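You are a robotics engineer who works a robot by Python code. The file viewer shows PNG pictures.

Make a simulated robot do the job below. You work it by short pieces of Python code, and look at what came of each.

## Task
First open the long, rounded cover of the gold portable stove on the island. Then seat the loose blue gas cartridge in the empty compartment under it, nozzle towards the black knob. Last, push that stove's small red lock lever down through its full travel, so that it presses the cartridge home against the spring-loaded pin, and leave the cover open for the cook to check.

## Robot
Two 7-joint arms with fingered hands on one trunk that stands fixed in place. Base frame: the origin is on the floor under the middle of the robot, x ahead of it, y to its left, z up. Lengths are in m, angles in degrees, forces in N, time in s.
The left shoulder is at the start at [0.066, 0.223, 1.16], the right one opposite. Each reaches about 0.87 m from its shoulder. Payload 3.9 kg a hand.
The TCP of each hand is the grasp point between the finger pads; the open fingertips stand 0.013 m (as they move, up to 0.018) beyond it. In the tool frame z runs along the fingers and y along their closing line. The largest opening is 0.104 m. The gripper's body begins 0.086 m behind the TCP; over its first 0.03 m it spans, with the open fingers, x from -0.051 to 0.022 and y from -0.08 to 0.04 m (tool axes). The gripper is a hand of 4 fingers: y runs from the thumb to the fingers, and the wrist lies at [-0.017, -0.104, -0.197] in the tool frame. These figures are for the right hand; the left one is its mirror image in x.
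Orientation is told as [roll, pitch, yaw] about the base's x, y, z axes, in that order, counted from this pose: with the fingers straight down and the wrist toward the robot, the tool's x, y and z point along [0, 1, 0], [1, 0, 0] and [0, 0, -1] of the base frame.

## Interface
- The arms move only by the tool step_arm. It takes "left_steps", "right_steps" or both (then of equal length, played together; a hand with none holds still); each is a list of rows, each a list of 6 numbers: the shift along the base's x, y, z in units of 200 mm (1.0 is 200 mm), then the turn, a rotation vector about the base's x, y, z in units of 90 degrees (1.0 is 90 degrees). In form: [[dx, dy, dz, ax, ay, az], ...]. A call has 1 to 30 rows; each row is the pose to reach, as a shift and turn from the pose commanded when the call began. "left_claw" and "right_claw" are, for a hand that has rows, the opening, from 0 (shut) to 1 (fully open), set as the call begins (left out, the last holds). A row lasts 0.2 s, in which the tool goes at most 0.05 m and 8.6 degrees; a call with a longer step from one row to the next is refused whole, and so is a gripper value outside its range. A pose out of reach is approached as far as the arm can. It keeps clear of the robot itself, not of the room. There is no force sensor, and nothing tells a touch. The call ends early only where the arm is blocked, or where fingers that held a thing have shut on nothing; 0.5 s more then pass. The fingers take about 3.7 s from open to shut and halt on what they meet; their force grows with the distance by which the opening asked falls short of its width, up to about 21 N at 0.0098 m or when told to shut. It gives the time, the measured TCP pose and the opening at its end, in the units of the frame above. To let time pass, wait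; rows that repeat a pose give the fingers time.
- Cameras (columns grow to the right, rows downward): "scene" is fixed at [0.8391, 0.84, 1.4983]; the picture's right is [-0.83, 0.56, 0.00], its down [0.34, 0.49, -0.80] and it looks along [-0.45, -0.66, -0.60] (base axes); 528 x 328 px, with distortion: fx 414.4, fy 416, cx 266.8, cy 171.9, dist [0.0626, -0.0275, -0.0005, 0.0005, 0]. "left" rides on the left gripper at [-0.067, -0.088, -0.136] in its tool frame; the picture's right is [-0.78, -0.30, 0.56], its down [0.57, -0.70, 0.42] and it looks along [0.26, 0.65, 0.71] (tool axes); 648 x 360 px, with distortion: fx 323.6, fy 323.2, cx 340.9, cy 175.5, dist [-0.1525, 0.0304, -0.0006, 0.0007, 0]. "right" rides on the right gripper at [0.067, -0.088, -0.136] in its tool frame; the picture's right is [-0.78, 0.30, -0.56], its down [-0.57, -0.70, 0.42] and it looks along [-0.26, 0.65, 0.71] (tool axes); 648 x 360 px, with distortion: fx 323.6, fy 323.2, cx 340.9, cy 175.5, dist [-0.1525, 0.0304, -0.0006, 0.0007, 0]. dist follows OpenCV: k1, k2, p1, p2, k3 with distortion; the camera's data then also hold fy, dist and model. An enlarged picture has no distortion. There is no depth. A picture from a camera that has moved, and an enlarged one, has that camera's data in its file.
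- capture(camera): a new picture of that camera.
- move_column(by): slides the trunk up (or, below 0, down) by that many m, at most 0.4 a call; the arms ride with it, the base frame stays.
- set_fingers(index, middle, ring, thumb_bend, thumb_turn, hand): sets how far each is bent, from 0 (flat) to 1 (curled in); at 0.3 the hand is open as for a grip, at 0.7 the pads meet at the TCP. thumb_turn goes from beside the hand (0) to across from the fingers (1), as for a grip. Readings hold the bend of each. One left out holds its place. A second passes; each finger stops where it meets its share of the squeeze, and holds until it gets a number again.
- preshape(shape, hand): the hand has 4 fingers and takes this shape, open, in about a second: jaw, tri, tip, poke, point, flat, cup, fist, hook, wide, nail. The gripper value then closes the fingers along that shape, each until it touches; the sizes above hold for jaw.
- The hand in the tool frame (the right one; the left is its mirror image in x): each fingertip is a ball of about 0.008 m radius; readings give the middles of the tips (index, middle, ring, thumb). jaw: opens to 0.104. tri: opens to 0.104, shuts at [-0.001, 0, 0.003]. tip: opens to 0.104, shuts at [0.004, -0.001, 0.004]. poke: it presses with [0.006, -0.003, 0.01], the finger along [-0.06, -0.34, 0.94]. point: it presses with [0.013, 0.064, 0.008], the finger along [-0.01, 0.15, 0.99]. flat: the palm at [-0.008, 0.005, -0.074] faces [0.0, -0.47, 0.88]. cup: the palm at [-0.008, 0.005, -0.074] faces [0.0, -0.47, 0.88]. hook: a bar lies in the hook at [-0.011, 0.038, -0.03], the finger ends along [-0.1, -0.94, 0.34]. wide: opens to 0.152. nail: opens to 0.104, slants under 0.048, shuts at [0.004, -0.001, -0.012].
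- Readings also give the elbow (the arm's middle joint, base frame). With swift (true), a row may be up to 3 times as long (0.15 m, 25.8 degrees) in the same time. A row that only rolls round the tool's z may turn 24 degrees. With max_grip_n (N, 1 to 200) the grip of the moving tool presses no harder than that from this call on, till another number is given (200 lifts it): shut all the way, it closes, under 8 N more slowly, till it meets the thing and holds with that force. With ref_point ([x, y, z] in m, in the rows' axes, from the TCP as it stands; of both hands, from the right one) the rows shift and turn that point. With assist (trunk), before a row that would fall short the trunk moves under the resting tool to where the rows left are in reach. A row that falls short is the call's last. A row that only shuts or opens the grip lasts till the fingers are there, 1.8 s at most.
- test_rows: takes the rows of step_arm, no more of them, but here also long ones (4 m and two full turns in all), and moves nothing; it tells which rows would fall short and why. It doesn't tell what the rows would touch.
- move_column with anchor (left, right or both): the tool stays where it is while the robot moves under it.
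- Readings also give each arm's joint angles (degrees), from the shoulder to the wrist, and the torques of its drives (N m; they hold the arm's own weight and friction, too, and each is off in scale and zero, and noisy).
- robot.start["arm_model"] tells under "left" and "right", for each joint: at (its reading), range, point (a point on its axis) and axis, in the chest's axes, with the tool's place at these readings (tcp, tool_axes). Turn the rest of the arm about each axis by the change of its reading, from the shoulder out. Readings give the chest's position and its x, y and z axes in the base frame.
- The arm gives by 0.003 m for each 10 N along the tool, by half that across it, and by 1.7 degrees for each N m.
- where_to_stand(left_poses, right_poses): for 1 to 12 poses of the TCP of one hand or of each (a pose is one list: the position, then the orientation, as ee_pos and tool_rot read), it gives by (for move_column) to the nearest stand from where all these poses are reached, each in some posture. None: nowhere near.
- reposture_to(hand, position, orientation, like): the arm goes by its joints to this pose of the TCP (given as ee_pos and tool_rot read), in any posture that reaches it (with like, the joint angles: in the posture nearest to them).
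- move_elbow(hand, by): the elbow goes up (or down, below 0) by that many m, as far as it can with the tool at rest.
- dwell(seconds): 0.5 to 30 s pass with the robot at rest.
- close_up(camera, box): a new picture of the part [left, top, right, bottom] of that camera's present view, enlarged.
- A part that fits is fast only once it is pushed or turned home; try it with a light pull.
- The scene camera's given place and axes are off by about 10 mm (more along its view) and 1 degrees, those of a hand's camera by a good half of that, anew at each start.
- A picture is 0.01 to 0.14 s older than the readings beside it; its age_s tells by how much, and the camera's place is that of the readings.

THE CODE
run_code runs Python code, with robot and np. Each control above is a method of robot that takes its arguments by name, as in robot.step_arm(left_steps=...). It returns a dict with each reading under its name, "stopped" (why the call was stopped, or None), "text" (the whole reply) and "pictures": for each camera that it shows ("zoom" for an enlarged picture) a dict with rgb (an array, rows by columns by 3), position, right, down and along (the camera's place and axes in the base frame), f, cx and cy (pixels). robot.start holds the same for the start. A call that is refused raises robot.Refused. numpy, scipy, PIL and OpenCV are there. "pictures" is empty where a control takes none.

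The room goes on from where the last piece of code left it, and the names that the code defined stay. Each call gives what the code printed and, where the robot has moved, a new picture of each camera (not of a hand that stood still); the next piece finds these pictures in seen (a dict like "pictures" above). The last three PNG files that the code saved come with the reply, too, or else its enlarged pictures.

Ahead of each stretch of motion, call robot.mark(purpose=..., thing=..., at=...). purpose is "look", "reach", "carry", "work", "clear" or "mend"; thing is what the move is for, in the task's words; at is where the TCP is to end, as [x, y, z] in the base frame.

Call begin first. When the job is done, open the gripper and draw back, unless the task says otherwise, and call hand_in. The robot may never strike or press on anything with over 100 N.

Request:
begin()

```text
The code runs in /workdir/runs/start0.
time_s: 0.0
left_ee_pos: [0.3448, 0.498, 1.1617]
left_tool_rot: [0.0, 0.1, 0.0]
left_width: 0.1036
left_shape: jaw
left_bend: [0.3, 0.3, 0.3, 0.3, 0.98]
left_fingertips: [[-0.012, 0.0595, 0.0032], [0.011, 0.0604, 0.0044], [0.0354, 0.0595, -0.0005], [-0.0004, -0.0602, 0.001]]
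left_joint angles: [-10.6, 65.1, 64.4, 126.1, 86.7, -110.7, 12.6]
left_joint torques: [4.02, 12.16, 5.55, 0.55, -0.68, 0.63, 0.06]
left_elbow: [0.0482, 0.4962, 1.0626]
right_ee_pos: [0.6097, 0.1203, 1.1762]
right_tool_rot: [-0.1, 0.1, 0.0]
right_width: 0.1037
right_shape: jaw
right_bend: [0.3, 0.3, 0.3, 0.3, 0.98]
right_fingertips: [[0.0123, 0.0591, 0.0034], [-0.011, 0.0597, 0.0042], [-0.0344, 0.0594, 0.0005], [-0.0002, -0.0591, 0.0011]]
right_joint angles: [109.7, 25.3, -66.5, 58.3, -107.0, 87.3, -124.3]
right_joint torques: [16.8, 6.77, 7.37, -0.98, 0.1, -0.73, -0.06]
right_elbow: [0.356, -0.1942, 1.2932]
trunk travel left (down, up): [-0.612, 0.328]
chest position: [-0.0001, 0.0007, 1.1603]
chest axes: [[1.0, 0.0, -0.0002], [0.0, 1.0, -0.0002], [0.0002, 0.0002, 1.0]]
at 0 s; pictures: scene, right, left
```

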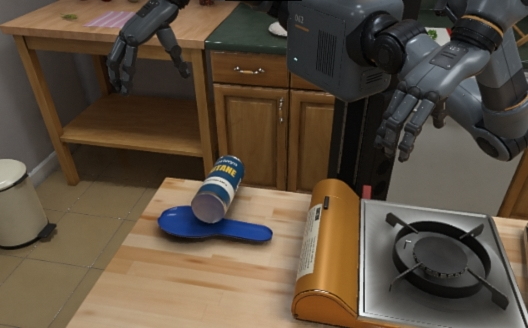

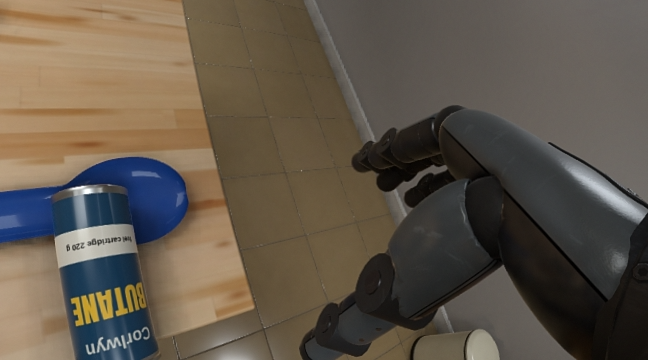

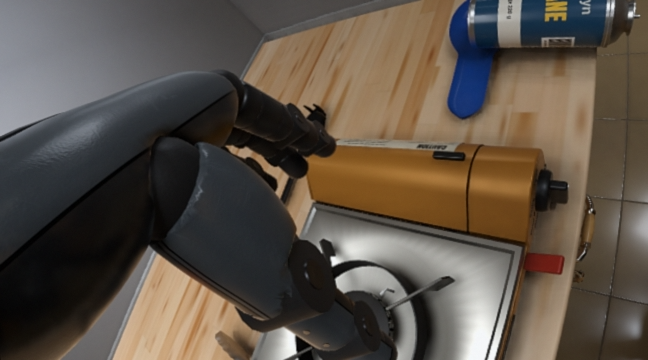

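```python
import json
print(robot.start.keys())
for k,v in robot.start['pictures'].items():
    print(k,{a:(b if a!='rgb' else b.shape) for a,b in v.items()})
print(robot.start['arm_model'])
from PIL import Image
def save(p,name,s=1):
    im=Image.fromarray(p['rgb']); 
    if s!=1: im=im.resize((int(im.width*s),int(im.height*s)),Image.LANCZOS)
    im.save(name)
P0=robot.start['pictures']
z1=robot.close_up(camera='scene',box=[270,160,440,328])['pictures']['zoom']
z2=robot.close_up(camera='scene',box=[140,140,300,260])['pictures']['zoom']
z3=robot.close_up(camera='left',box=[400,110,620,300])['pictures']['zoom']
print({a:(b if a!='rgb' else b.shape) for a,b in z1.items()})
```

```text
dict_keys(['stopped', 'text', 'time_s', 'left_ee_pos', 'left_tool_rot', 'left_width', 'left_shape', 'left_bend', 'left_fingertips', 'left_joint angles', 'left_joint torques', 'left_elbow', 'right_ee_pos', 'right_tool_rot', 'right_width', 'right_shape', 'right_bend', 'right_fingertips', 'right_joint angles', 'right_joint torques', 'right_elbow', 'trunk travel left (down, up)', 'chest position', 'chest axes', 'pictures', 'arm_model'])
scene {'position': array([0.8391, 0.84  , 1.4983]), 'right': array([-0.827 ,  0.5622,  0.    ]), 'down': array([ 0.3359,  0.4941, -0.8019]), 'along': array([-0.4509, -0.6632, -0.5974]), 'f': 414.4, 'cx': 266.8, 'cy': 171.9, 'fy': 416.0, 'dist': array([ 0.0626, -0.0275, -0.0005,  0.0005,  0.    ]), 'model': 'radial', 'age_s': 0.021, 'rgb': (328, 528, 3)}
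right {'position': array([0.5201, 0.188 , 1.3113]), 'right': array([ 0.2967, -0.7756,  0.5572]), 'down': array([-0.7014, -0.5729, -0.4239]), 'along': array([ 0.6481, -0.265 , -0.714 ]), 'f': 323.6, 'cx': 340.9, 'cy': 175.5, 'fy': 323.2, 'dist': array([-0.1525,  0.0304, -0.0006,  0.0007,  0.    ]), 'model': 'radial', 'age_s': 0.014, 'rgb': (360, 648, 3)}
left {'position': array([0.2563, 0.4336, 1.2967]), 'right': array([-0.2961, -0.776 , -0.557 ]), 'down': array([-0.7015,  0.5724, -0.4246]), 'along': array([ 0.6483,  0.265 , -0.7138]), 'f': 323.6, 'cx': 340.9, 'cy': 175.5, 'fy': 323.2, 'dist': array([-0.1525,  0.0304, -0.0006,  0.0007,  0.    ]), 'model': 'radial', 'age_s': 0.024, 'rgb': (360, 648, 3)}
{'left': {'at': [-10.62, 65.15, 64.4, 126.09, 86.67, -110.74, 12.64], 'range': [[-66.0, 170.0], [-23.0, 147.0], [-147.0, 147.0], [2.0, 144.0], [-164.0, 164.0], [-115.0, 115.0], [-172.0, 172.0]], 'point': [[0.0698, 0.1533, 0.0001], [0.066, 0.2227, 0.0005], [0.0553, 0.3011, -0.035], [0.0467, 0.4962, -0.0961], [0.1096, 0.5028, -0.0023], [0.2398, 0.5154, 0.1986], [0.2729, 0.5154, 0.1547]], 'axis': [[0.0, -0.9553, -0.2957], [0.9829, 0.0545, -0.1759], [0.1233, -0.9041, 0.4091], [0.8274, -0.134, -0.5455], [-0.5154, 0.2047, -0.8321], [-0.1748, -0.9757, -0.1318], [-0.602, -0.0001, 0.7985]], 'slides': [False, False, False, False, False, False, False], 'tcp': [0.3443, 0.4986, 0.0021], 'tool_axes': [[0.0001, 1.0, 0.0001], [1.0, -0.0001, 0.0002], [0.0002, 0.0001, -1.0]]}, 'right': {'at': [109.71, 25.25, -66.5, 58.32, -106.96, 87.29, -124.34], 'range': [[-66.0, 170.0], [-23.0, 147.0], [-147.0, 147.0], [2.0, 144.0], [-164.0, 164.0], [-115.0, 115.0], [-172.0, 172.0]], 'point': [[0.0698, -0.1538, 0.0], [0.0892, -0.2152, 0.0263], [0.17, -0.2182, 0.0576], [0.3583, -0.1959, 0.1345], [0.4343, -0.1223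, 0.1744], [0.5044, 0.1036, 0.2138], [0.5375, 0.1036, 0.1698]], 'axis': [[0.0, -0.9554, 0.2953], [0.3373, -0.278, -0.8994], [0.9321, -0.0354, 0.3605], [-0.362, -0.1278, 0.9234], [0.4781, 0.8249, 0.3016], [-0.6598, 0.564, -0.4966], [0.6017, 0.0007, -0.7987]], 'slides': [False, False, False, False, False, False, False], 'tcp': [0.6089, 0.1205, 0.0172], 'tool_axes': [[-0.0006, 1.0, 0.0004], [1.0, 0.0006, -0.0001], [-0.0001, 0.0004, -1.0]]}}
{'position': array([0.8391, 0.84  , 1.4983]), 'right': array([-0.827 ,  0.5622,  0.    ]), 'down': array([ 0.3359,  0.4941, -0.8019]), 'along': array([-0.4509, -0.6632, -0.5974]), 'f': 819.0, 'cx': 91.4, 'cy': 23.4, 'age_s': 0.021, 'rgb': (328, 528, 3)}
at 0 s; pictures: 002_zoom.png, 003_zoom.png, 004_zoom.png
```

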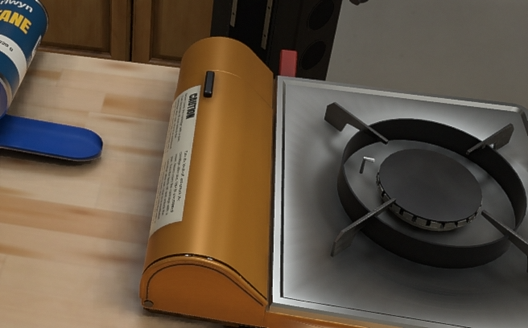

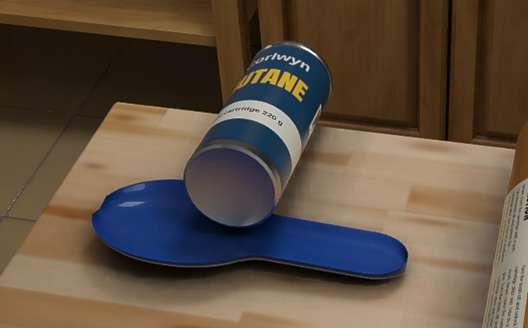

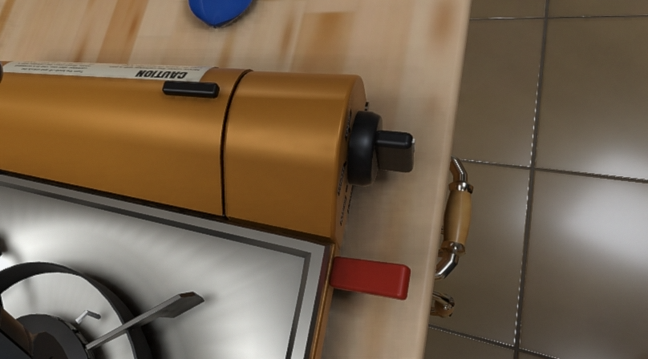

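```python
import cv2
def ray(p,u,v):
    fx=p['f']; fy=p.get('fy',fx)
    if 'dist' in p and p['dist'] is not None:
        K=np.array([[fx,0,p['cx']],[0,fy,p['cy']],[0,0,1]])
        x,y=cv2.undistortPointsIter(np.array([[[u,v]]],float),K,np.array(p['dist']),None,None,(3,100,1e-9))[0,0]
    else:
        x=(u-p['cx'])/fx; y=(v-p['cy'])/fy
    d=x*np.array(p['right'])+y*np.array(p['down'])+np.array(p['along'])
    return np.array(p['position']),d/np.linalg.norm(d)
def proj(p,X):
    X=np.atleast_2d(np.array(X,float))-np.array(p['position'])
    c=np.stack([X@np.array(p['right']),X@np.array(p['down']),X@np.array(p['along'])],1)
    fx=p['f']; fy=p.get('fy',fx)
    K=np.array([[fx,0,p['cx']],[0,fy,p['cy']],[0,0,1]])
    d=np.array(p['dist']) if p.get('dist') is not None else np.zeros(5)
    return cv2.projectPoints(c,np.zeros(3),np.zeros(3),K,d)[0][:,0]
def tri(*obs):
    A=np.zeros((3,3));b=np.zeros(3);R=[]
    for p,u,v in obs:
        o,d=ray(p,u,v);M=np.eye(3)-np.outer(d,d);A+=M;b+=M@o;R.append((o,M))
    X=np.linalg.solve(A,b)
    return X,[round(float(np.linalg.norm(M@(X-o))),4) for o,M in R]
def onz(p,u,v,z):
    o,d=ray(p,u,v);return o+d*(z-o[2])/d[2]
np.set_printoptions(precision=4,suppress=True)
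def zoom(cam,box): return robot.close_up(camera=cam,box=box)['pictures']['zoom']
zs_tab=zoom('scene',[290,170,390,232])
zl_tab=zoom('left',[410,125,530,192])
zs_end=zoom('scene',[280,266,380,328])
save(zs_tab,'a.png',2);save(zl_tab,'b.png',2);save(zs_end,'c.png',2)
```

```text
at 0 s; pictures: a.png, b.png, c.png
```

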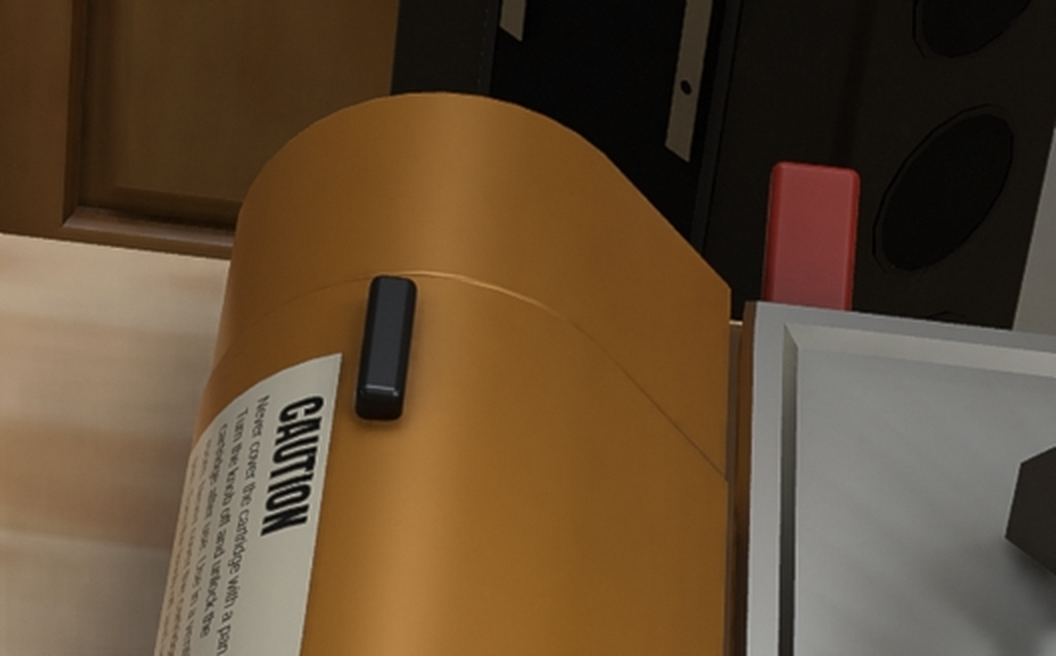

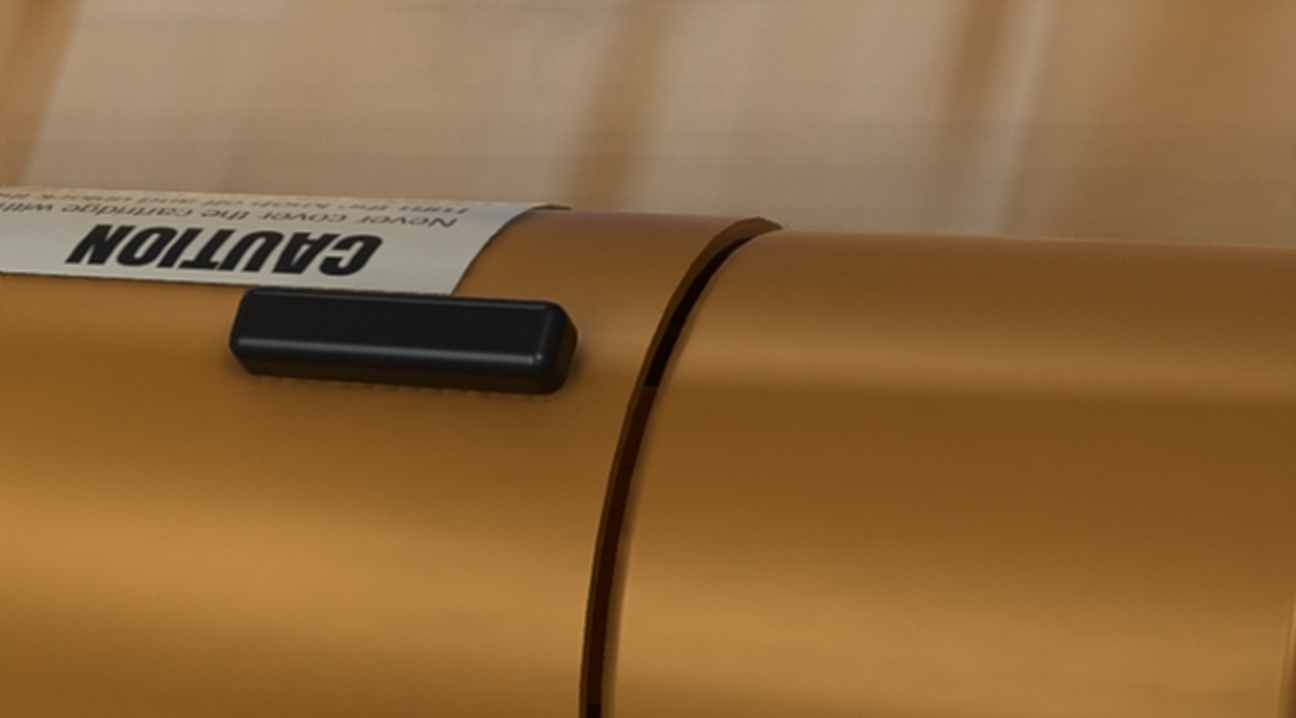

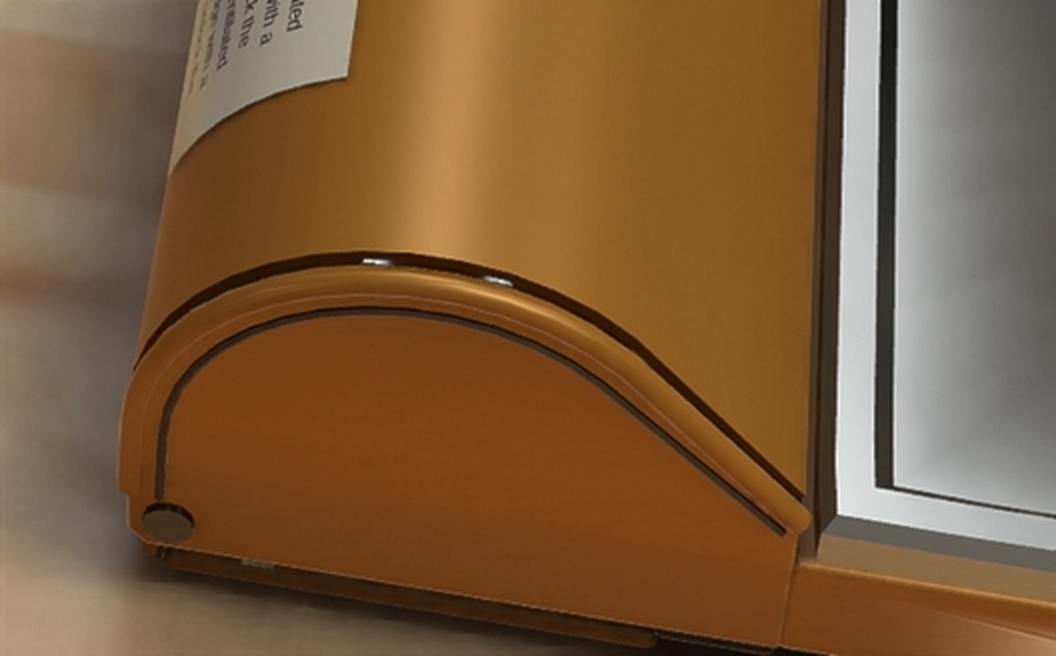

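```python
print('tab front',tri((zs_tab,394/2,280/2),(zl_tab,548/2,330/2)))
print('tab back',tri((zs_tab,381/2,388/2),(zl_tab,243/2,315/2)))
print('label corner',tri((zs_tab,341/2,353/2),(zl_tab,453/2,294/2)))
zl_lev=zoom('left',[470,215,590,290])
save(zl_lev,'a.png',2)
zl_can=zoom('left',[440,0,648,120])
save(zl_can,'b.png',2)
zr_can=zoom('right',[0,150,280,360])
save(zr_can,'c.png',2)
```

```text
tab front (array([0.4297, 0.4189, 1.0182]), [0.0086, 0.0086])
tab back (array([0.4509, 0.4404, 1.0194]), [0.0082, 0.0082])
label corner (array([0.4439, 0.423 , 1.0115]), [0.0084, 0.0084])
at 0 s; pictures: a.png, b.png, c.png
```

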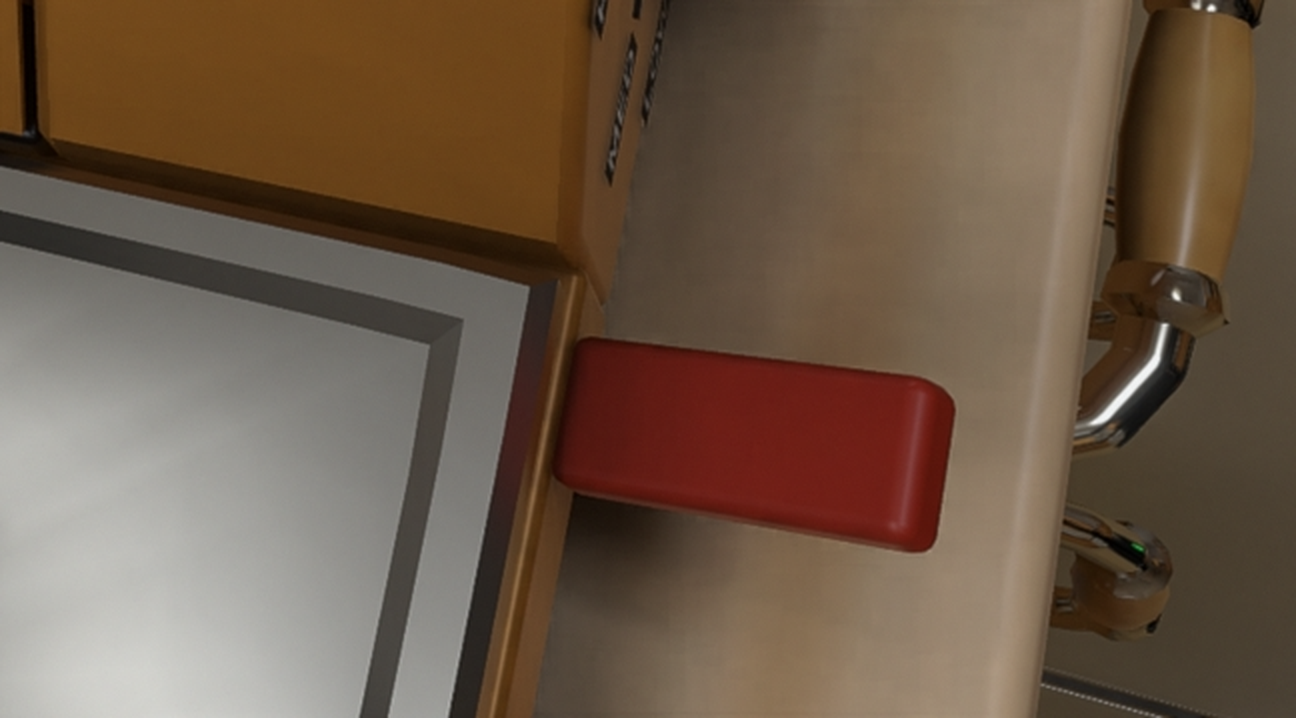

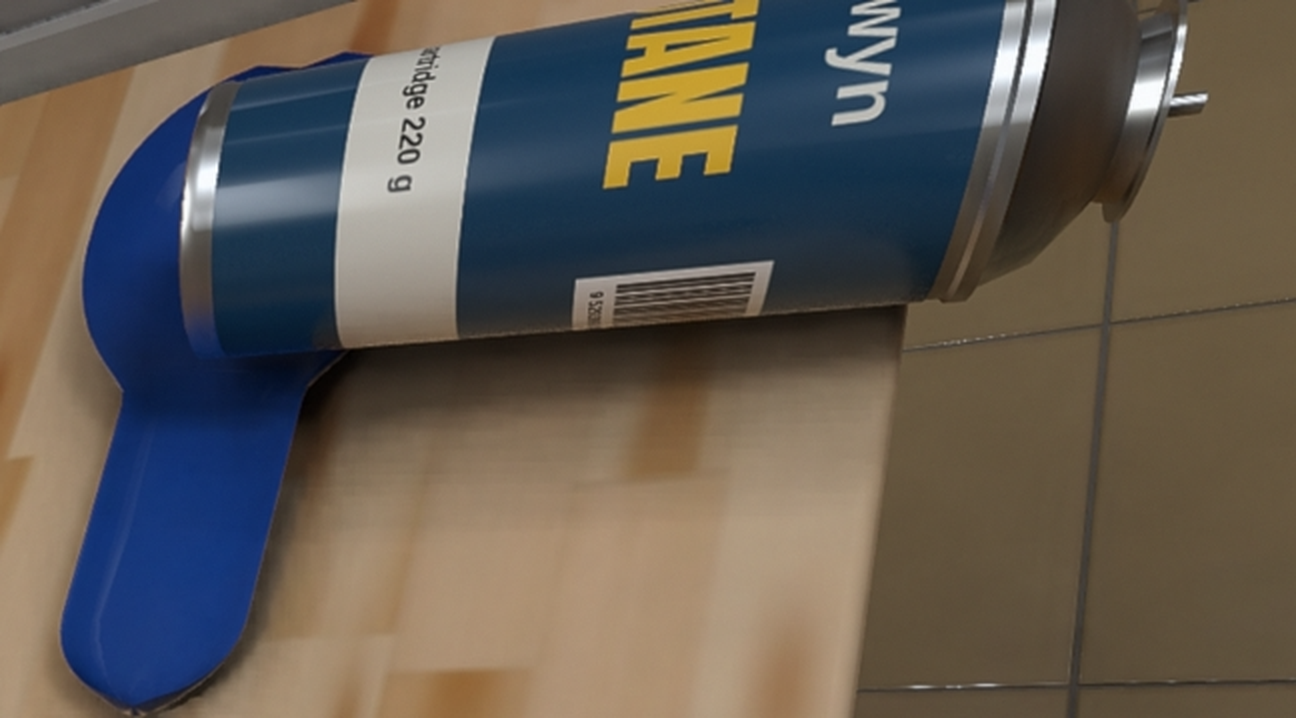

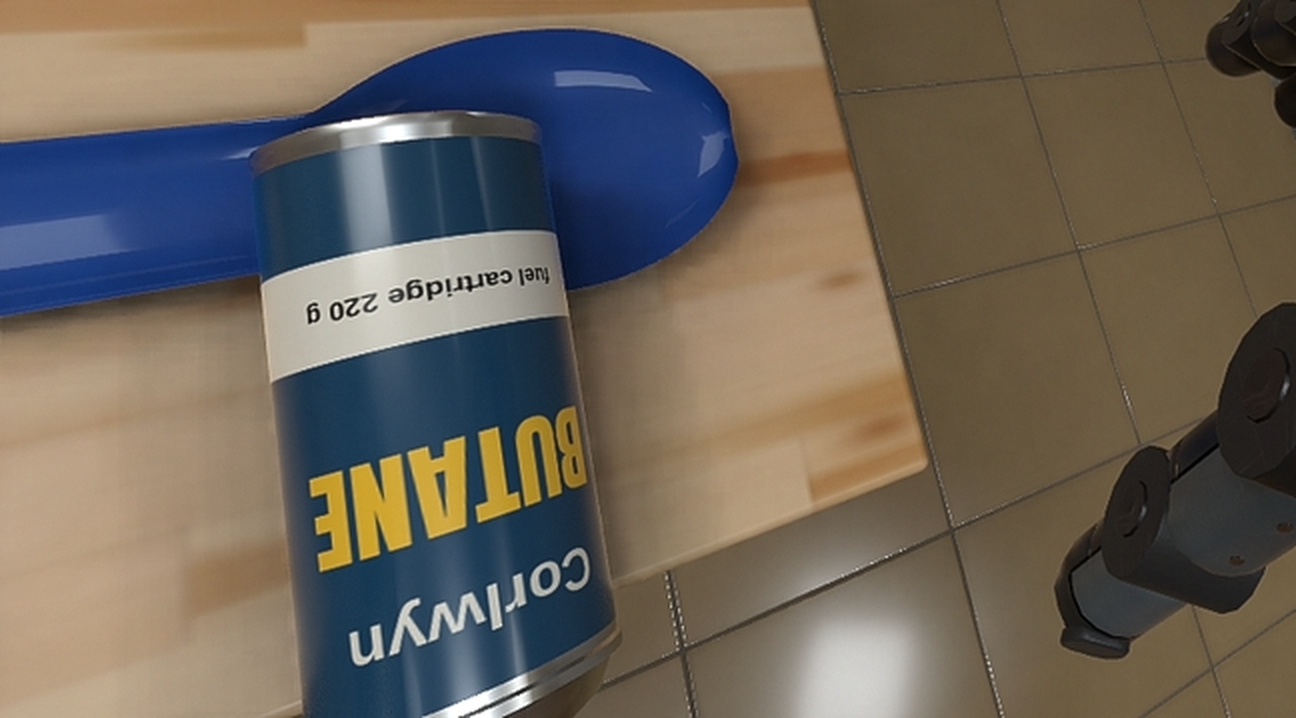

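```python
zs_can=zoom('scene',[160,148,280,228])
save(zs_can,'a.png',2)
zs_rh=zoom('scene',[90,20,210,100])
save(zs_rh,'b.png',2)
zs_lh=zoom('scene',[350,90,470,170])
save(zs_lh,'c.png',2)
from scipy.spatial.transform import Rotation as Rot
R0=np.array([[0,1,0],[1,0,0],[0,0,-1.]]).T
def Rtool(rpy): return Rot.from_euler('xyz',rpy,degrees=True).as_matrix()@R0
def rpy_of(R): return Rot.from_matrix(R@R0.T).as_euler('xyz',degrees=True)
def tips(st,h):
    return np.array(st[h+'_ee_pos'])+np.array(st[h+'_fingertips'])@Rtool(st[h+'_tool_rot']).T
print(proj(zs_rh,tips(robot.start,'right'))*2)
print(proj(zs_lh,tips(robot.start,'left'))*2)
```

```text
[[294.0312 567.5747]
 [256.9058 532.9186]
 [220.6899 479.8581]
 [772.8043 412.6904]]
[[224.4877 409.8005]
 [313.0492 473.5013]
 [425.5484 512.0654]
 [700.5455 243.031 ]]
at 0 s; pictures: a.png, b.png, c.png
```

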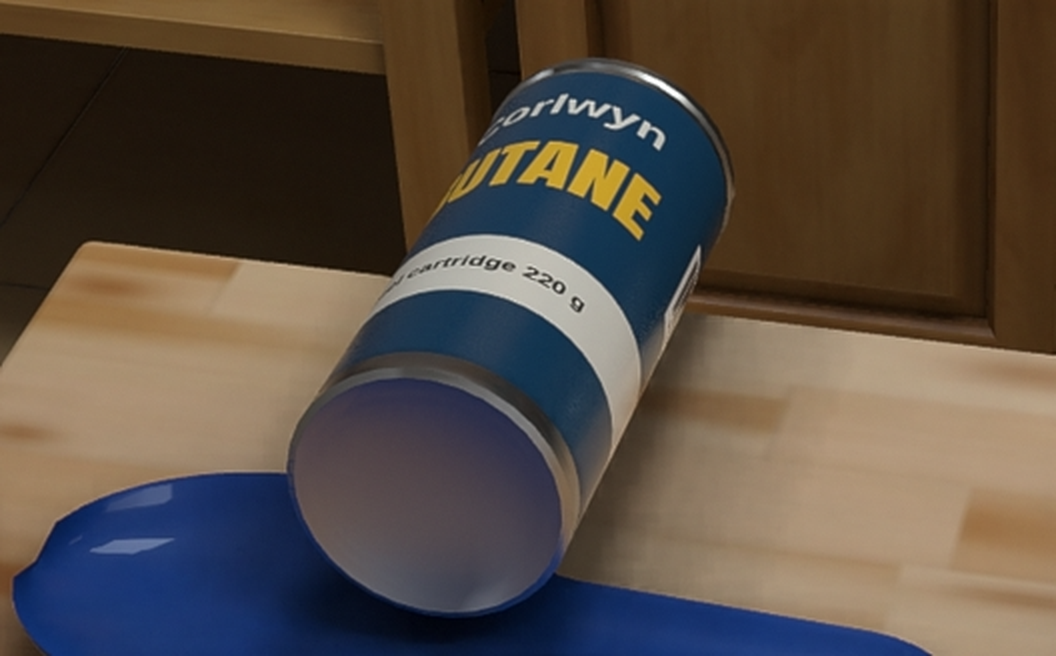

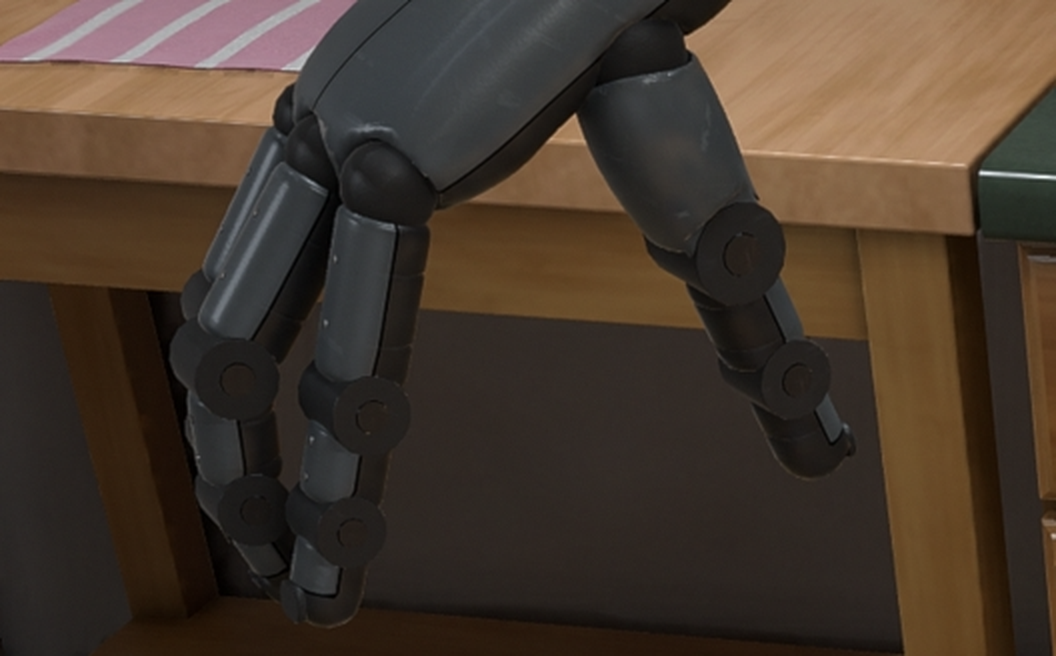

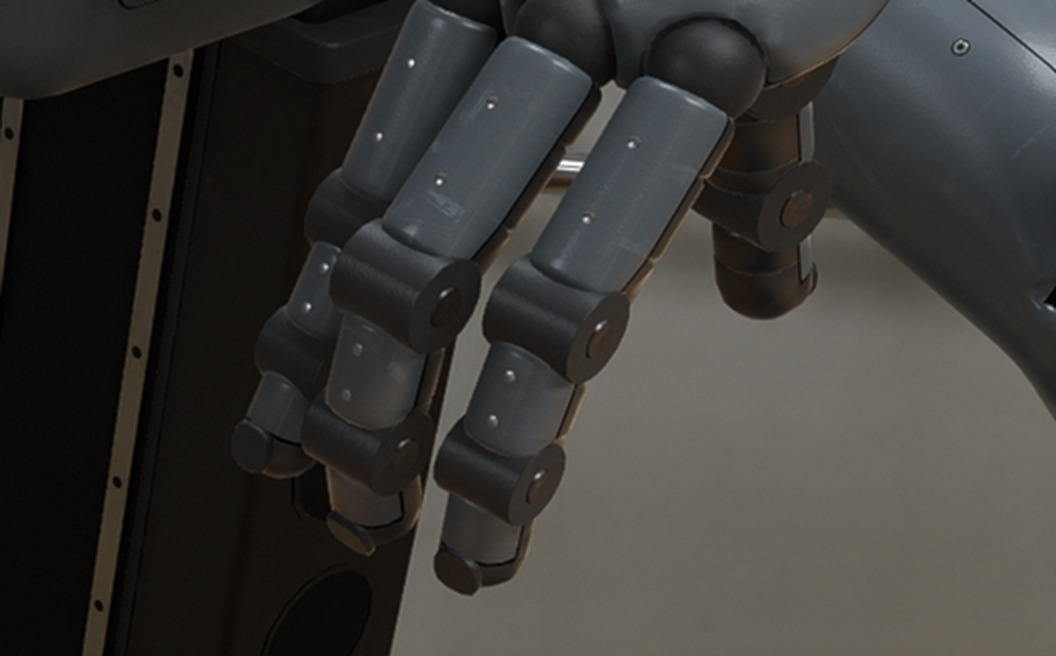

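```python
from PIL import ImageDraw
def over(p,pts,name,s=2,r=4,lines=(),circ=None):
    im=Image.fromarray(p['rgb']).resize((p['rgb'].shape[1]*s,p['rgb'].shape[0]*s),Image.LANCZOS)
    d=ImageDraw.Draw(im)
    if len(pts):
      for X,(u,v) in zip(np.atleast_2d(pts),(proj(p,pts)+0.5)*s):
        rr=r if circ is None else circ*p['f']*s/((X-p['position'])@p['along'])
        d.ellipse([u-rr,v-rr,u+rr,v+rr],outline=(0,255,0))
    for L in lines:
        q=(proj(p,L)+0.5)*s
        d.line([tuple(a) for a in q],fill=(255,0,255))
    im.save(name)
zr_f=zoom('right',[280,120,460,360]); zl_f=zoom('left',[250,100,450,360])
over(zr_f,tips(robot.start,'right'),'a.png',circ=0.008)
over(zl_f,tips(robot.start,'left'),'b.png',circ=0.008)
zs_tray=zoom('scene',[340,180,528,328]); save(zs_tray,'c.png',2)
```

```text
at 0 s; pictures: a.png, b.png, c.png
```

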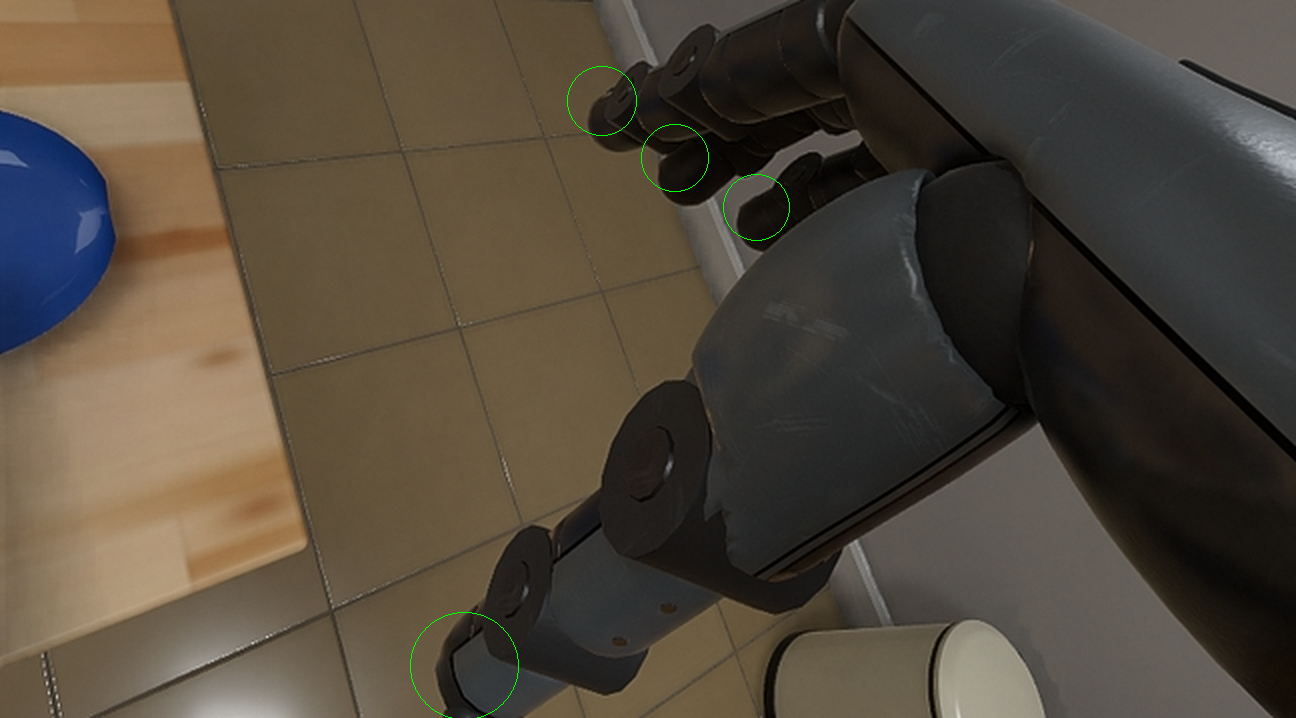

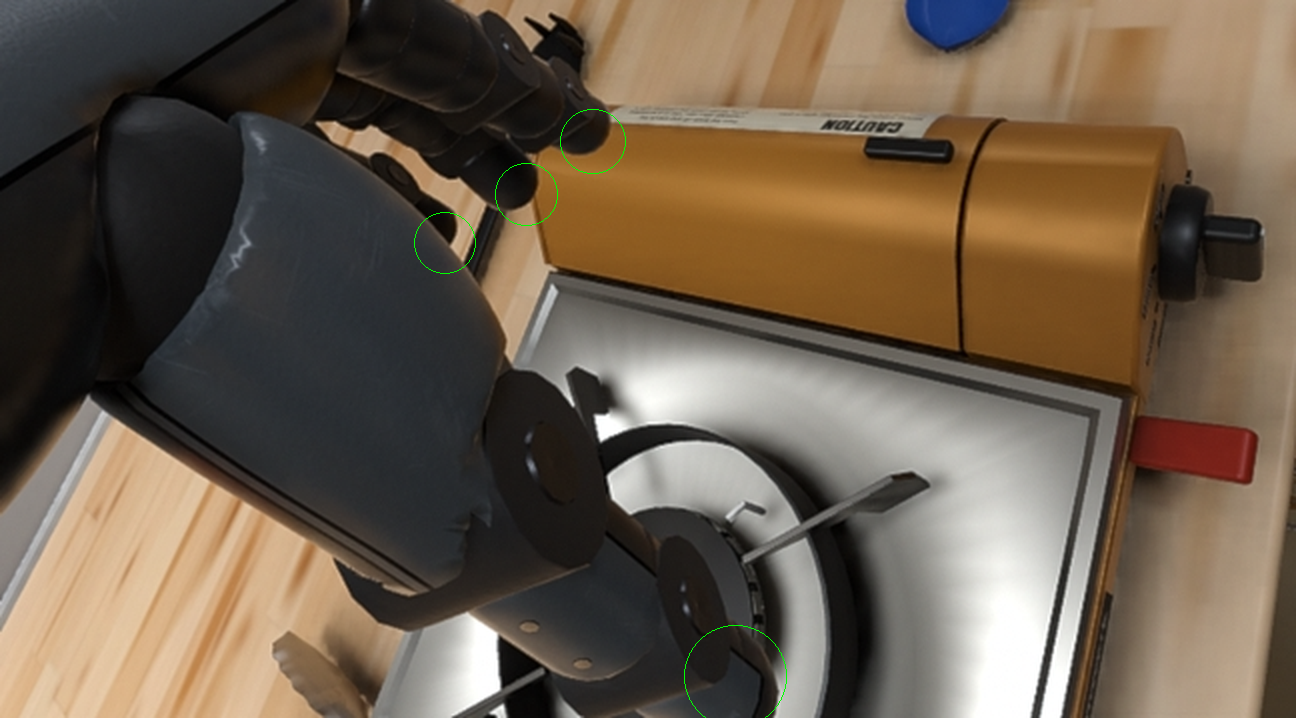

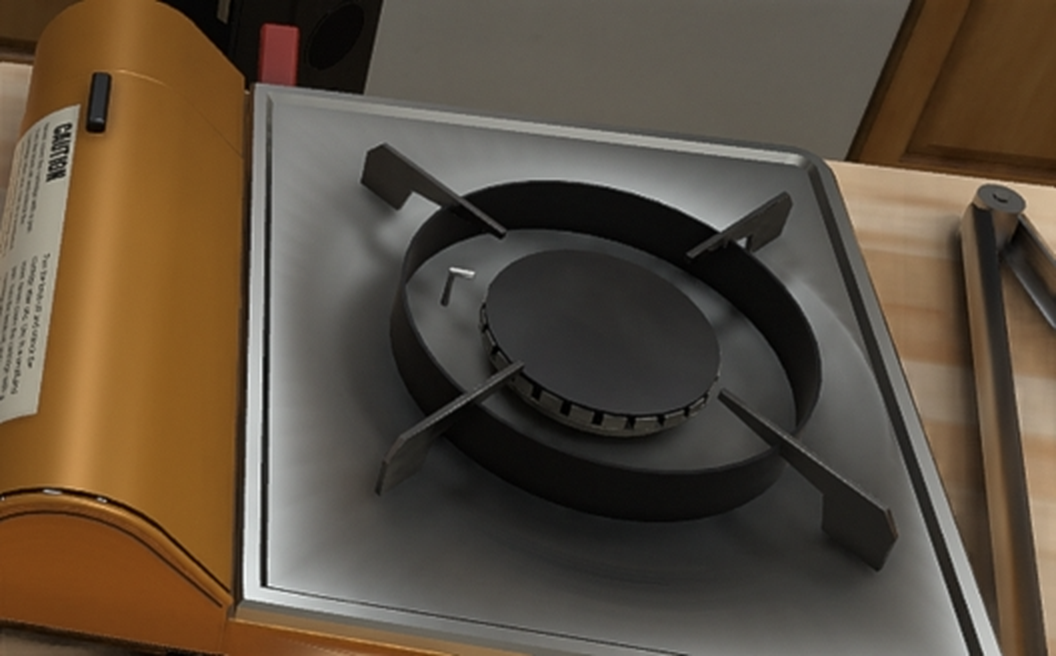

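```python
from scipy.optimize import least_squares
CAL={c:np.zeros(6) for c in ('scene','left','right')}
def fix(p,c,x=None):
    x=CAL[c] if x is None else x
    B=np.stack([p['right'],p['down'],p['along']],1)
    B2=B@Rot.from_rotvec(x[:3]).as_matrix()
    q=dict(p); q['position']=p['position']+B@x[3:]; q['right'],q['down'],q['along']=B2.T
    return q
S,L,Rr='scene','left','right'
tr=tips(robot.start,'right'); tl=tips(robot.start,'left')
KN=[(tr[0],S,zs_rh,328,594),(tr[3],S,zs_rh,808,443),(tl[3],S,zs_lh,762,275),(tl[0],S,zs_lh,282,437),(tl[1],S,zs_lh,375,503),(tl[2],S,zs_lh,484,543),
(tr[0],Rr,zr_f,620,120),(tr[1],Rr,zr_f,690,174),(tr[2],Rr,zr_f,768,220),(tr[3],Rr,zr_f,488,680),
(tl[0],L,zl_f,580,123),(tl[1],L,zl_f,508,179),(tl[2],L,zl_f,428,226)]
PT={'tabf':[(S,zs_tab,394,280),(L,zl_tab,548,330)],
'tabb':[(S,zs_tab,381,388),(L,zl_tab,243,315)],
'label':[(S,zs_tab,341,353),(L,zl_tab,453,294)],
'tray_in':[(S,zs_tab,785,323),(L,zl_lev,463,319)],
'tray_in2':[(S,zs_tab,798,349),(L,zl_lev,430,344)],
'tray_out':[(S,zs_tab,755,301),(L,zl_lev,530,287)],
'tray_back':[(S,zs_end,836,515),(L,zl_f,553,273)],
'lev1':[(S,zs_tab,776,164),(L,zl_lev,922,382)],
'lev2':[(S,zs_tab,857,171),(L,zl_lev,902,538)],
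'Et':[(S,zs_can,661,197),(L,zl_can,731,173),(Rr,zr_can,319,572)],
'Eb':[(S,zs_can,640,241),(L,zl_can,604,189),(Rr,zr_can,309,479)],
'n':[(S,zs_can,661,151),(L,zl_can,833,126),(Rr,zr_can,349,633)],
'g':[(S,zs_can,577,304),(L,zl_can,399,184),(Rr,zr_can,313,314)],
'tcorner':[(S,zs_can,84,241),(Rr,zr_can,928,468)],
'bar':[(S,zs_can,700,246),(L,zl_can,774,261)],
'sup':[(S,zs_tray,385,144),(L,zl_f,915,473)],
'sup2':[(S,zs_tray,507,233),(L,zl_f,745,558)],
'ign':[(S,zs_tray,473,274),(L,zl_f,765,511)],
'seam':[(S,zs_tab,727,481),(L,zl_lev,30,140)],
}
def px(u,s=2): return u/s-0.5
def T(*obs,s=2): return tri(*[(fix(p,c),px(u,s),px(v,s)) for c,p,u,v in obs])
def bundle():
    names=list(PT); cams=[S,L,Rr]
    X0=np.concatenate([CAL[c] for c in cams]+[T(*PT[n])[0] for n in names])
    def perp(X,c,p,u,v,cal):
        q=fix(p,c,cal[c]); o,d=ray(q,px(u),px(v)); e=(X-o)-d*((X-o)@d)
        return [e@q['right'],e@q['down'],e@q['along']]
    def f(x):
        cal={c:x[6*i:6*i+6] for i,c in enumerate(cams)}; r=[]
        for c in cams:
            k=1 if c==S else 0.6
            r+=list(cal[c][:3]/(np.radians(0.8)*k))+list(cal[c][3:]/(np.array([.007,.007,.012])*k))
        for X,c,p,u,v in KN: r+=list(np.array(perp(X,c,p,u,v,cal))/0.0012)
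        for i,n in enumerate(names):
            for c,p,u,v in PT[n]: r+=list(np.array(perp(x[18+3*i:21+3*i],c,p,u,v,cal))/0.0006)
        return np.array(r)
    s=least_squares(f,X0,loss='soft_l1',x_scale=0.01)
    for i,c in enumerate(cams): CAL[c]=s.x[6*i:6*i+6]; print(c,np.degrees(CAL[c][:3]),CAL[c][3:])
    print('cost',s.cost)
    W={}
    for n in names: W[n],e=T(*PT[n]); print(n,W[n],e)
    print([np.round(np.linalg.norm(perp(X,c,p,u,v,CAL)),4) for X,c,p,u,v in KN])
    return W
W=bundle()
```

```text
scene [ 0.5142 -0.3998 -0.0393] [-0.0034  0.      0.008 ]
left [-0.6725 -0.2817 -0.1527] [0.0042 0.0013 0.0057]
right [-0.0525 -0.42   -0.4832] [-0.0027 -0.004  -0.007 ]
cost 30.8456821049267
tabf [0.4299 0.4146 1.019 ] [0.0002, 0.0002]
tabb [0.4505 0.4358 1.0199] [0.0002, 0.0002]
label [0.4439 0.4186 1.0121] [0.0001, 0.0001]
tray_in [0.3412 0.4256 0.975 ] [0.0002, 0.0002]
tray_in2 [0.3414 0.4297 0.9719] [0.0002, 0.0002]
tray_out [0.341  0.4181 0.9749] [0.0004, 0.0004]
tray_back [0.5281 0.6049 0.9761] [0.0004, 0.0004]
lev1 [0.3156 0.396  0.9814] [0.0002, 0.0002]
lev2 [0.3048 0.4063 0.9817] [0.0001, 0.0001]
Et [0.5111 0.23   0.9946] [0.0001, 0.0002, 0.0002]
Eb [0.5264 0.2459 0.9974] [0.0002, 0.0001, 0.0002]
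n [0.503  0.2156 0.9971] [0.0005, 0.0003, 0.0004]
g [0.5567 0.2709 1.0074] [0.0002, 0.0004, 0.0004]
tcorner [0.6125 0.088  0.9354] [0.0003, 0.0003]
bar [0.5004 0.2291 0.9746] [0.0002, 0.0002]
sup [0.3449 0.4879 0.9942] [0.0024, 0.0024]
sup2 [0.3476 0.5532 0.9982] [0.0, 0.0]
ign [0.362  0.5485 0.9818] [0.0038, 0.0038]
seam [0.3808 0.4521 0.9762] [0.0006, 0.0006]
[np.float64(0.0002), np.float64(0.001), np.float64(0.0009), np.float64(0.0004), np.float64(0.0006), np.float64(0.0005), np.float64(0.0004), np.float64(0.0003), np.float64(0.0008), np.float64(0.0021), np.float64(0.0004), np.float64(0.0007), np.float64(0.0006)]
at 0 s; pictures: none, as the robot has not moved
```

```python
PT['sup']=[(S,zs_tray,385,144),(L,zl_f,893,474)]
PT['ign']=[(S,zs_tray,473,274),(L,zl_f,728,521)]
W=bundle()
O=W['tray_out'].copy();O[2]=0
U=W['tray_back']-W['tray_out'];U[2]=0;print(np.linalg.norm(U));U/=np.linalg.norm(U);Wd=np.array([U[1],-U[0],0]);Z=np.array([0,0,1.])
print(np.degrees(np.arctan2(U[1],U[0])))
def toS(X): X=np.array(X)-O; return np.array([X@U,X@Wd,X[...,2]]).T
def frS(a): a=np.array(a,float); return O+a[...,0:1]*U+a[...,1:2]*Wd+a[...,2:3]*Z
for n in W: print(n,toS(W[n]))
def onplane(c,p,u,v,ax,val,s=2):
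    o,d=ray(fix(p,c),px(u,s),px(v,s)); o=toS(o); d=np.array([d@U,d@Wd,d[2]]); return o+d*(val-o[ax])/d[ax]
for nm,(u,v) in dict(pin=(168,521),botL=(150,545),botR=(778,648),edgeR=(800,530),top=(385,310),skirt=(165,568),skirtR=(650,648),a=(560,365),b=(783,533),c=(160,440),d=(230,345)).items():
    print(nm,onplane(S,zs_end,u,v,0,0.268),onplane(S,zs_end,u,v,0,0.272))
```

```text
scene [ 0.5033 -0.2596 -0.0431] [-0.0054 -0.0001  0.0074]
left [-0.3863 -0.2069 -0.1559] [0.0036 0.0025 0.0078]
right [-0.0566 -0.4635 -0.3259] [-0.0025 -0.0041 -0.007 ]
cost 11.866413751269933
tabf [0.4304 0.4151 1.0195] [0.0002, 0.0002]
tabb [0.451  0.4362 1.0204] [0.0002, 0.0002]
label [0.4444 0.4191 1.0127] [0.0001, 0.0001]
tray_in [0.3421 0.4264 0.9761] [0.0, 0.0]
tray_in2 [0.3424 0.4306 0.9729] [0.0, 0.0]
tray_out [0.342 0.419 0.976] [0.0002, 0.0002]
tray_back [0.5289 0.6046 0.9762] [0.0001, 0.0001]
lev1 [0.3166 0.3971 0.9826] [0.0001, 0.0001]
lev2 [0.3059 0.4074 0.983 ] [0.0, 0.0]
Et [0.5114 0.2307 0.9951] [0.0001, 0.0002, 0.0002]
Eb [0.5266 0.2466 0.9979] [0.0001, 0.0001, 0.0002]
n [0.5033 0.2163 0.9975] [0.0004, 0.0002, 0.0004]
g [0.557  0.2714 1.0078] [0.0003, 0.0003, 0.0004]
tcorner [0.6124 0.0888 0.9358] [0.0003, 0.0003]
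bar [0.5007 0.2299 0.9752] [0.0002, 0.0002]
sup [0.3488 0.4928 0.9991] [0.0008, 0.0008]
sup2 [0.3486 0.5534 0.9989] [0.0006, 0.0006]
ign [0.3667 0.5567 0.9901] [0.0008, 0.0008]
seam [0.3817 0.4527 0.9771] [0.0004, 0.0004]
[np.float64(0.0), np.float64(0.0009), np.float64(0.0008), np.float64(0.0005), np.float64(0.0005), np.float64(0.0007), np.float64(0.0004), np.float64(0.0003), np.float64(0.0008), np.float64(0.002), np.float64(0.0), np.float64(0.0007), np.float64(0.0007)]
0.2634366316665186
44.79533673100369
tabf [0.0601 0.065  1.0195]
tabb [0.0895 0.0646 1.0204]
label [0.0728 0.0721 1.0127]
tray_in [ 0.0054 -0.0052  0.9761]
tray_in2 [ 0.0084 -0.008   0.9729]
tray_out [0.    0.    0.976]
tray_back [ 0.2634 -0.      0.9762]
lev1 [-0.0334 -0.0024  0.9826]
lev2 [-0.0337 -0.0172  0.983 ]
Et [-0.0124  0.253   0.9951]
Eb [0.0096 0.2524 0.9979]
n [-0.0283  0.2574  0.9975]
g [0.0486 0.2562 1.0078]
tcorner [-0.0408  0.4248  0.9358]
bar [-0.0206  0.246   0.9752]
sup [ 0.0569 -0.0475  0.9991]
sup2 [ 0.0994 -0.0907  0.9989]
ign [ 0.1146 -0.0803  0.9901]
seam [0.0519 0.004  0.9771]
pin [0.268  0.0899 0.9563] [0.272  0.0896 0.962 ]
botL [0.268  0.0922 0.9501] [0.272  0.0919 0.9558]
botR [0.268  0.0045 0.9509] [0.272  0.0051 0.9567]
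edgeR [0.268  0.0048 0.9779] [0.272  0.0054 0.9833]
top [0.268 0.063 1.01 ] [0.272  0.0629 1.0152]
skirt [0.268  0.0899 0.9453] [0.272  0.0896 0.9511]
skirtR [0.268  0.0216 0.9459] [0.272  0.022  0.9517]
a [0.268  0.0394 1.0045] [0.272  0.0396 1.0097]
b [0.268  0.0069 0.9766] [0.272  0.0075 0.9821]
c [0.268  0.0917 0.9743] [0.272  0.0914 0.9799]
d [0.268  0.0831 0.9975] [0.272  0.0828 1.0028]
at 0 s; pictures: none, as the robot has not moved
```

```python
SIL=[(Rr,zr_can,u,v) for u,v in [(254,190),(272,382),(300,690),(556,232),(570,317),(612,620)]]+\
 [(L,zl_can,u,v) for u,v in [(240,81),(365,57),(495,36),(640,12),(338,347),(457,338),(760,314),(925,301)]]+\
 [(S,zs_can,u,v) for u,v in [(372,312),(410,257),(500,112),(612,470),(700,275)]]
RIM=[(S,zs_can,288,465),(S,zs_can,440,616),(S,zs_can,555,575),(Rr,zr_can,440,111),(L,zl_can,181,230)]
def axis(a): return np.array([np.cos(a[1])*np.cos(a[0]),np.cos(a[1])*np.sin(a[0]),np.sin(a[1])])
def fitcan(SIL,RIM,x0,rfix=None):
    def f(x):
        c=x[:3];a=axis(x[3:5]);r=[]
        for cam,p,u,v in SIL:
            o,d=ray(fix(p,cam),px(u),px(v));n=np.cross(d,a);n/=np.linalg.norm(n);r.append(abs((c-o)@n)-x[5])
        for cam,p,u,v in RIM:
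            o,d=ray(fix(p,cam),px(u),px(v));X=o+d*((c-o)@a)/(d@a);r.append((np.linalg.norm(X-c)-x[5])*abs(d@a))
        if rfix: r.append(5*(x[5]-rfix))
        return np.array(r)
    s=least_squares(f,x0);print(s.x[:3],np.degrees(s.x[3:5]),s.x[5],np.round(s.fun*1000,1));return s.x
xc=fitcan(SIL,RIM,[0.58,0.28,0.98,np.radians(225),-0.1,0.033])
cb=xc[:3];ca=axis(xc[3:5])
def along(cam,p,u,v):
    o,d=ray(fix(p,cam),px(u),px(v));t=np.linalg.lstsq(np.stack([ca,-d],1),o-cb,rcond=None)[0];return t[0],np.linalg.norm(cb+ca*t[0]-o-d*t[1])
print('tip',along(L,zl_can,1206,103),'collar',along(L,zl_can,1116,220),'shoulder',along(L,zl_can,965,301))
print(toS(cb),toS(cb+ca*0.15),toS(cb+ca*0.19))
print('rest end',T((S,P0['scene'],2*272,2*235),(L,zl_can,135,712)))
zs_rest=zoom('scene',[150,185,310,285]); save(zs_rest,'a.png',2)
zl_knob=zoom('left',[500,140,620,230]); save(zl_knob,'b.png',2)
```

```text
[0.608  0.2927 0.9894] [225.4831  -7.4456] 0.032776910544417844 [-0.2 -0.3 -0.4 -0.1  0.2 -0.4 -0.1  0.4  0.1 -0.1 -0.2 -0.1 -0.1 -0.1
  0.2 -0.4  0.   1.2  0.1  0.4 -0.1  0.2 -0.1  0.1]
tip (np.float64(0.18579430900471453), np.float64(0.00010451233744670402)) collar (np.float64(0.17725413798656947), np.float64(0.019967277344993213)) shoulder (np.float64(0.15643473109523123), np.float64(0.0333035984771978))
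[0.0998 0.277  0.9894] [-0.0489  0.2788  0.97  ] [-0.0886  0.2793  0.9648]
rest end (array([0.5244, 0.3802, 0.946 ]), [0.0023, 0.0023])
at 0 s; pictures: a.png, b.png
```

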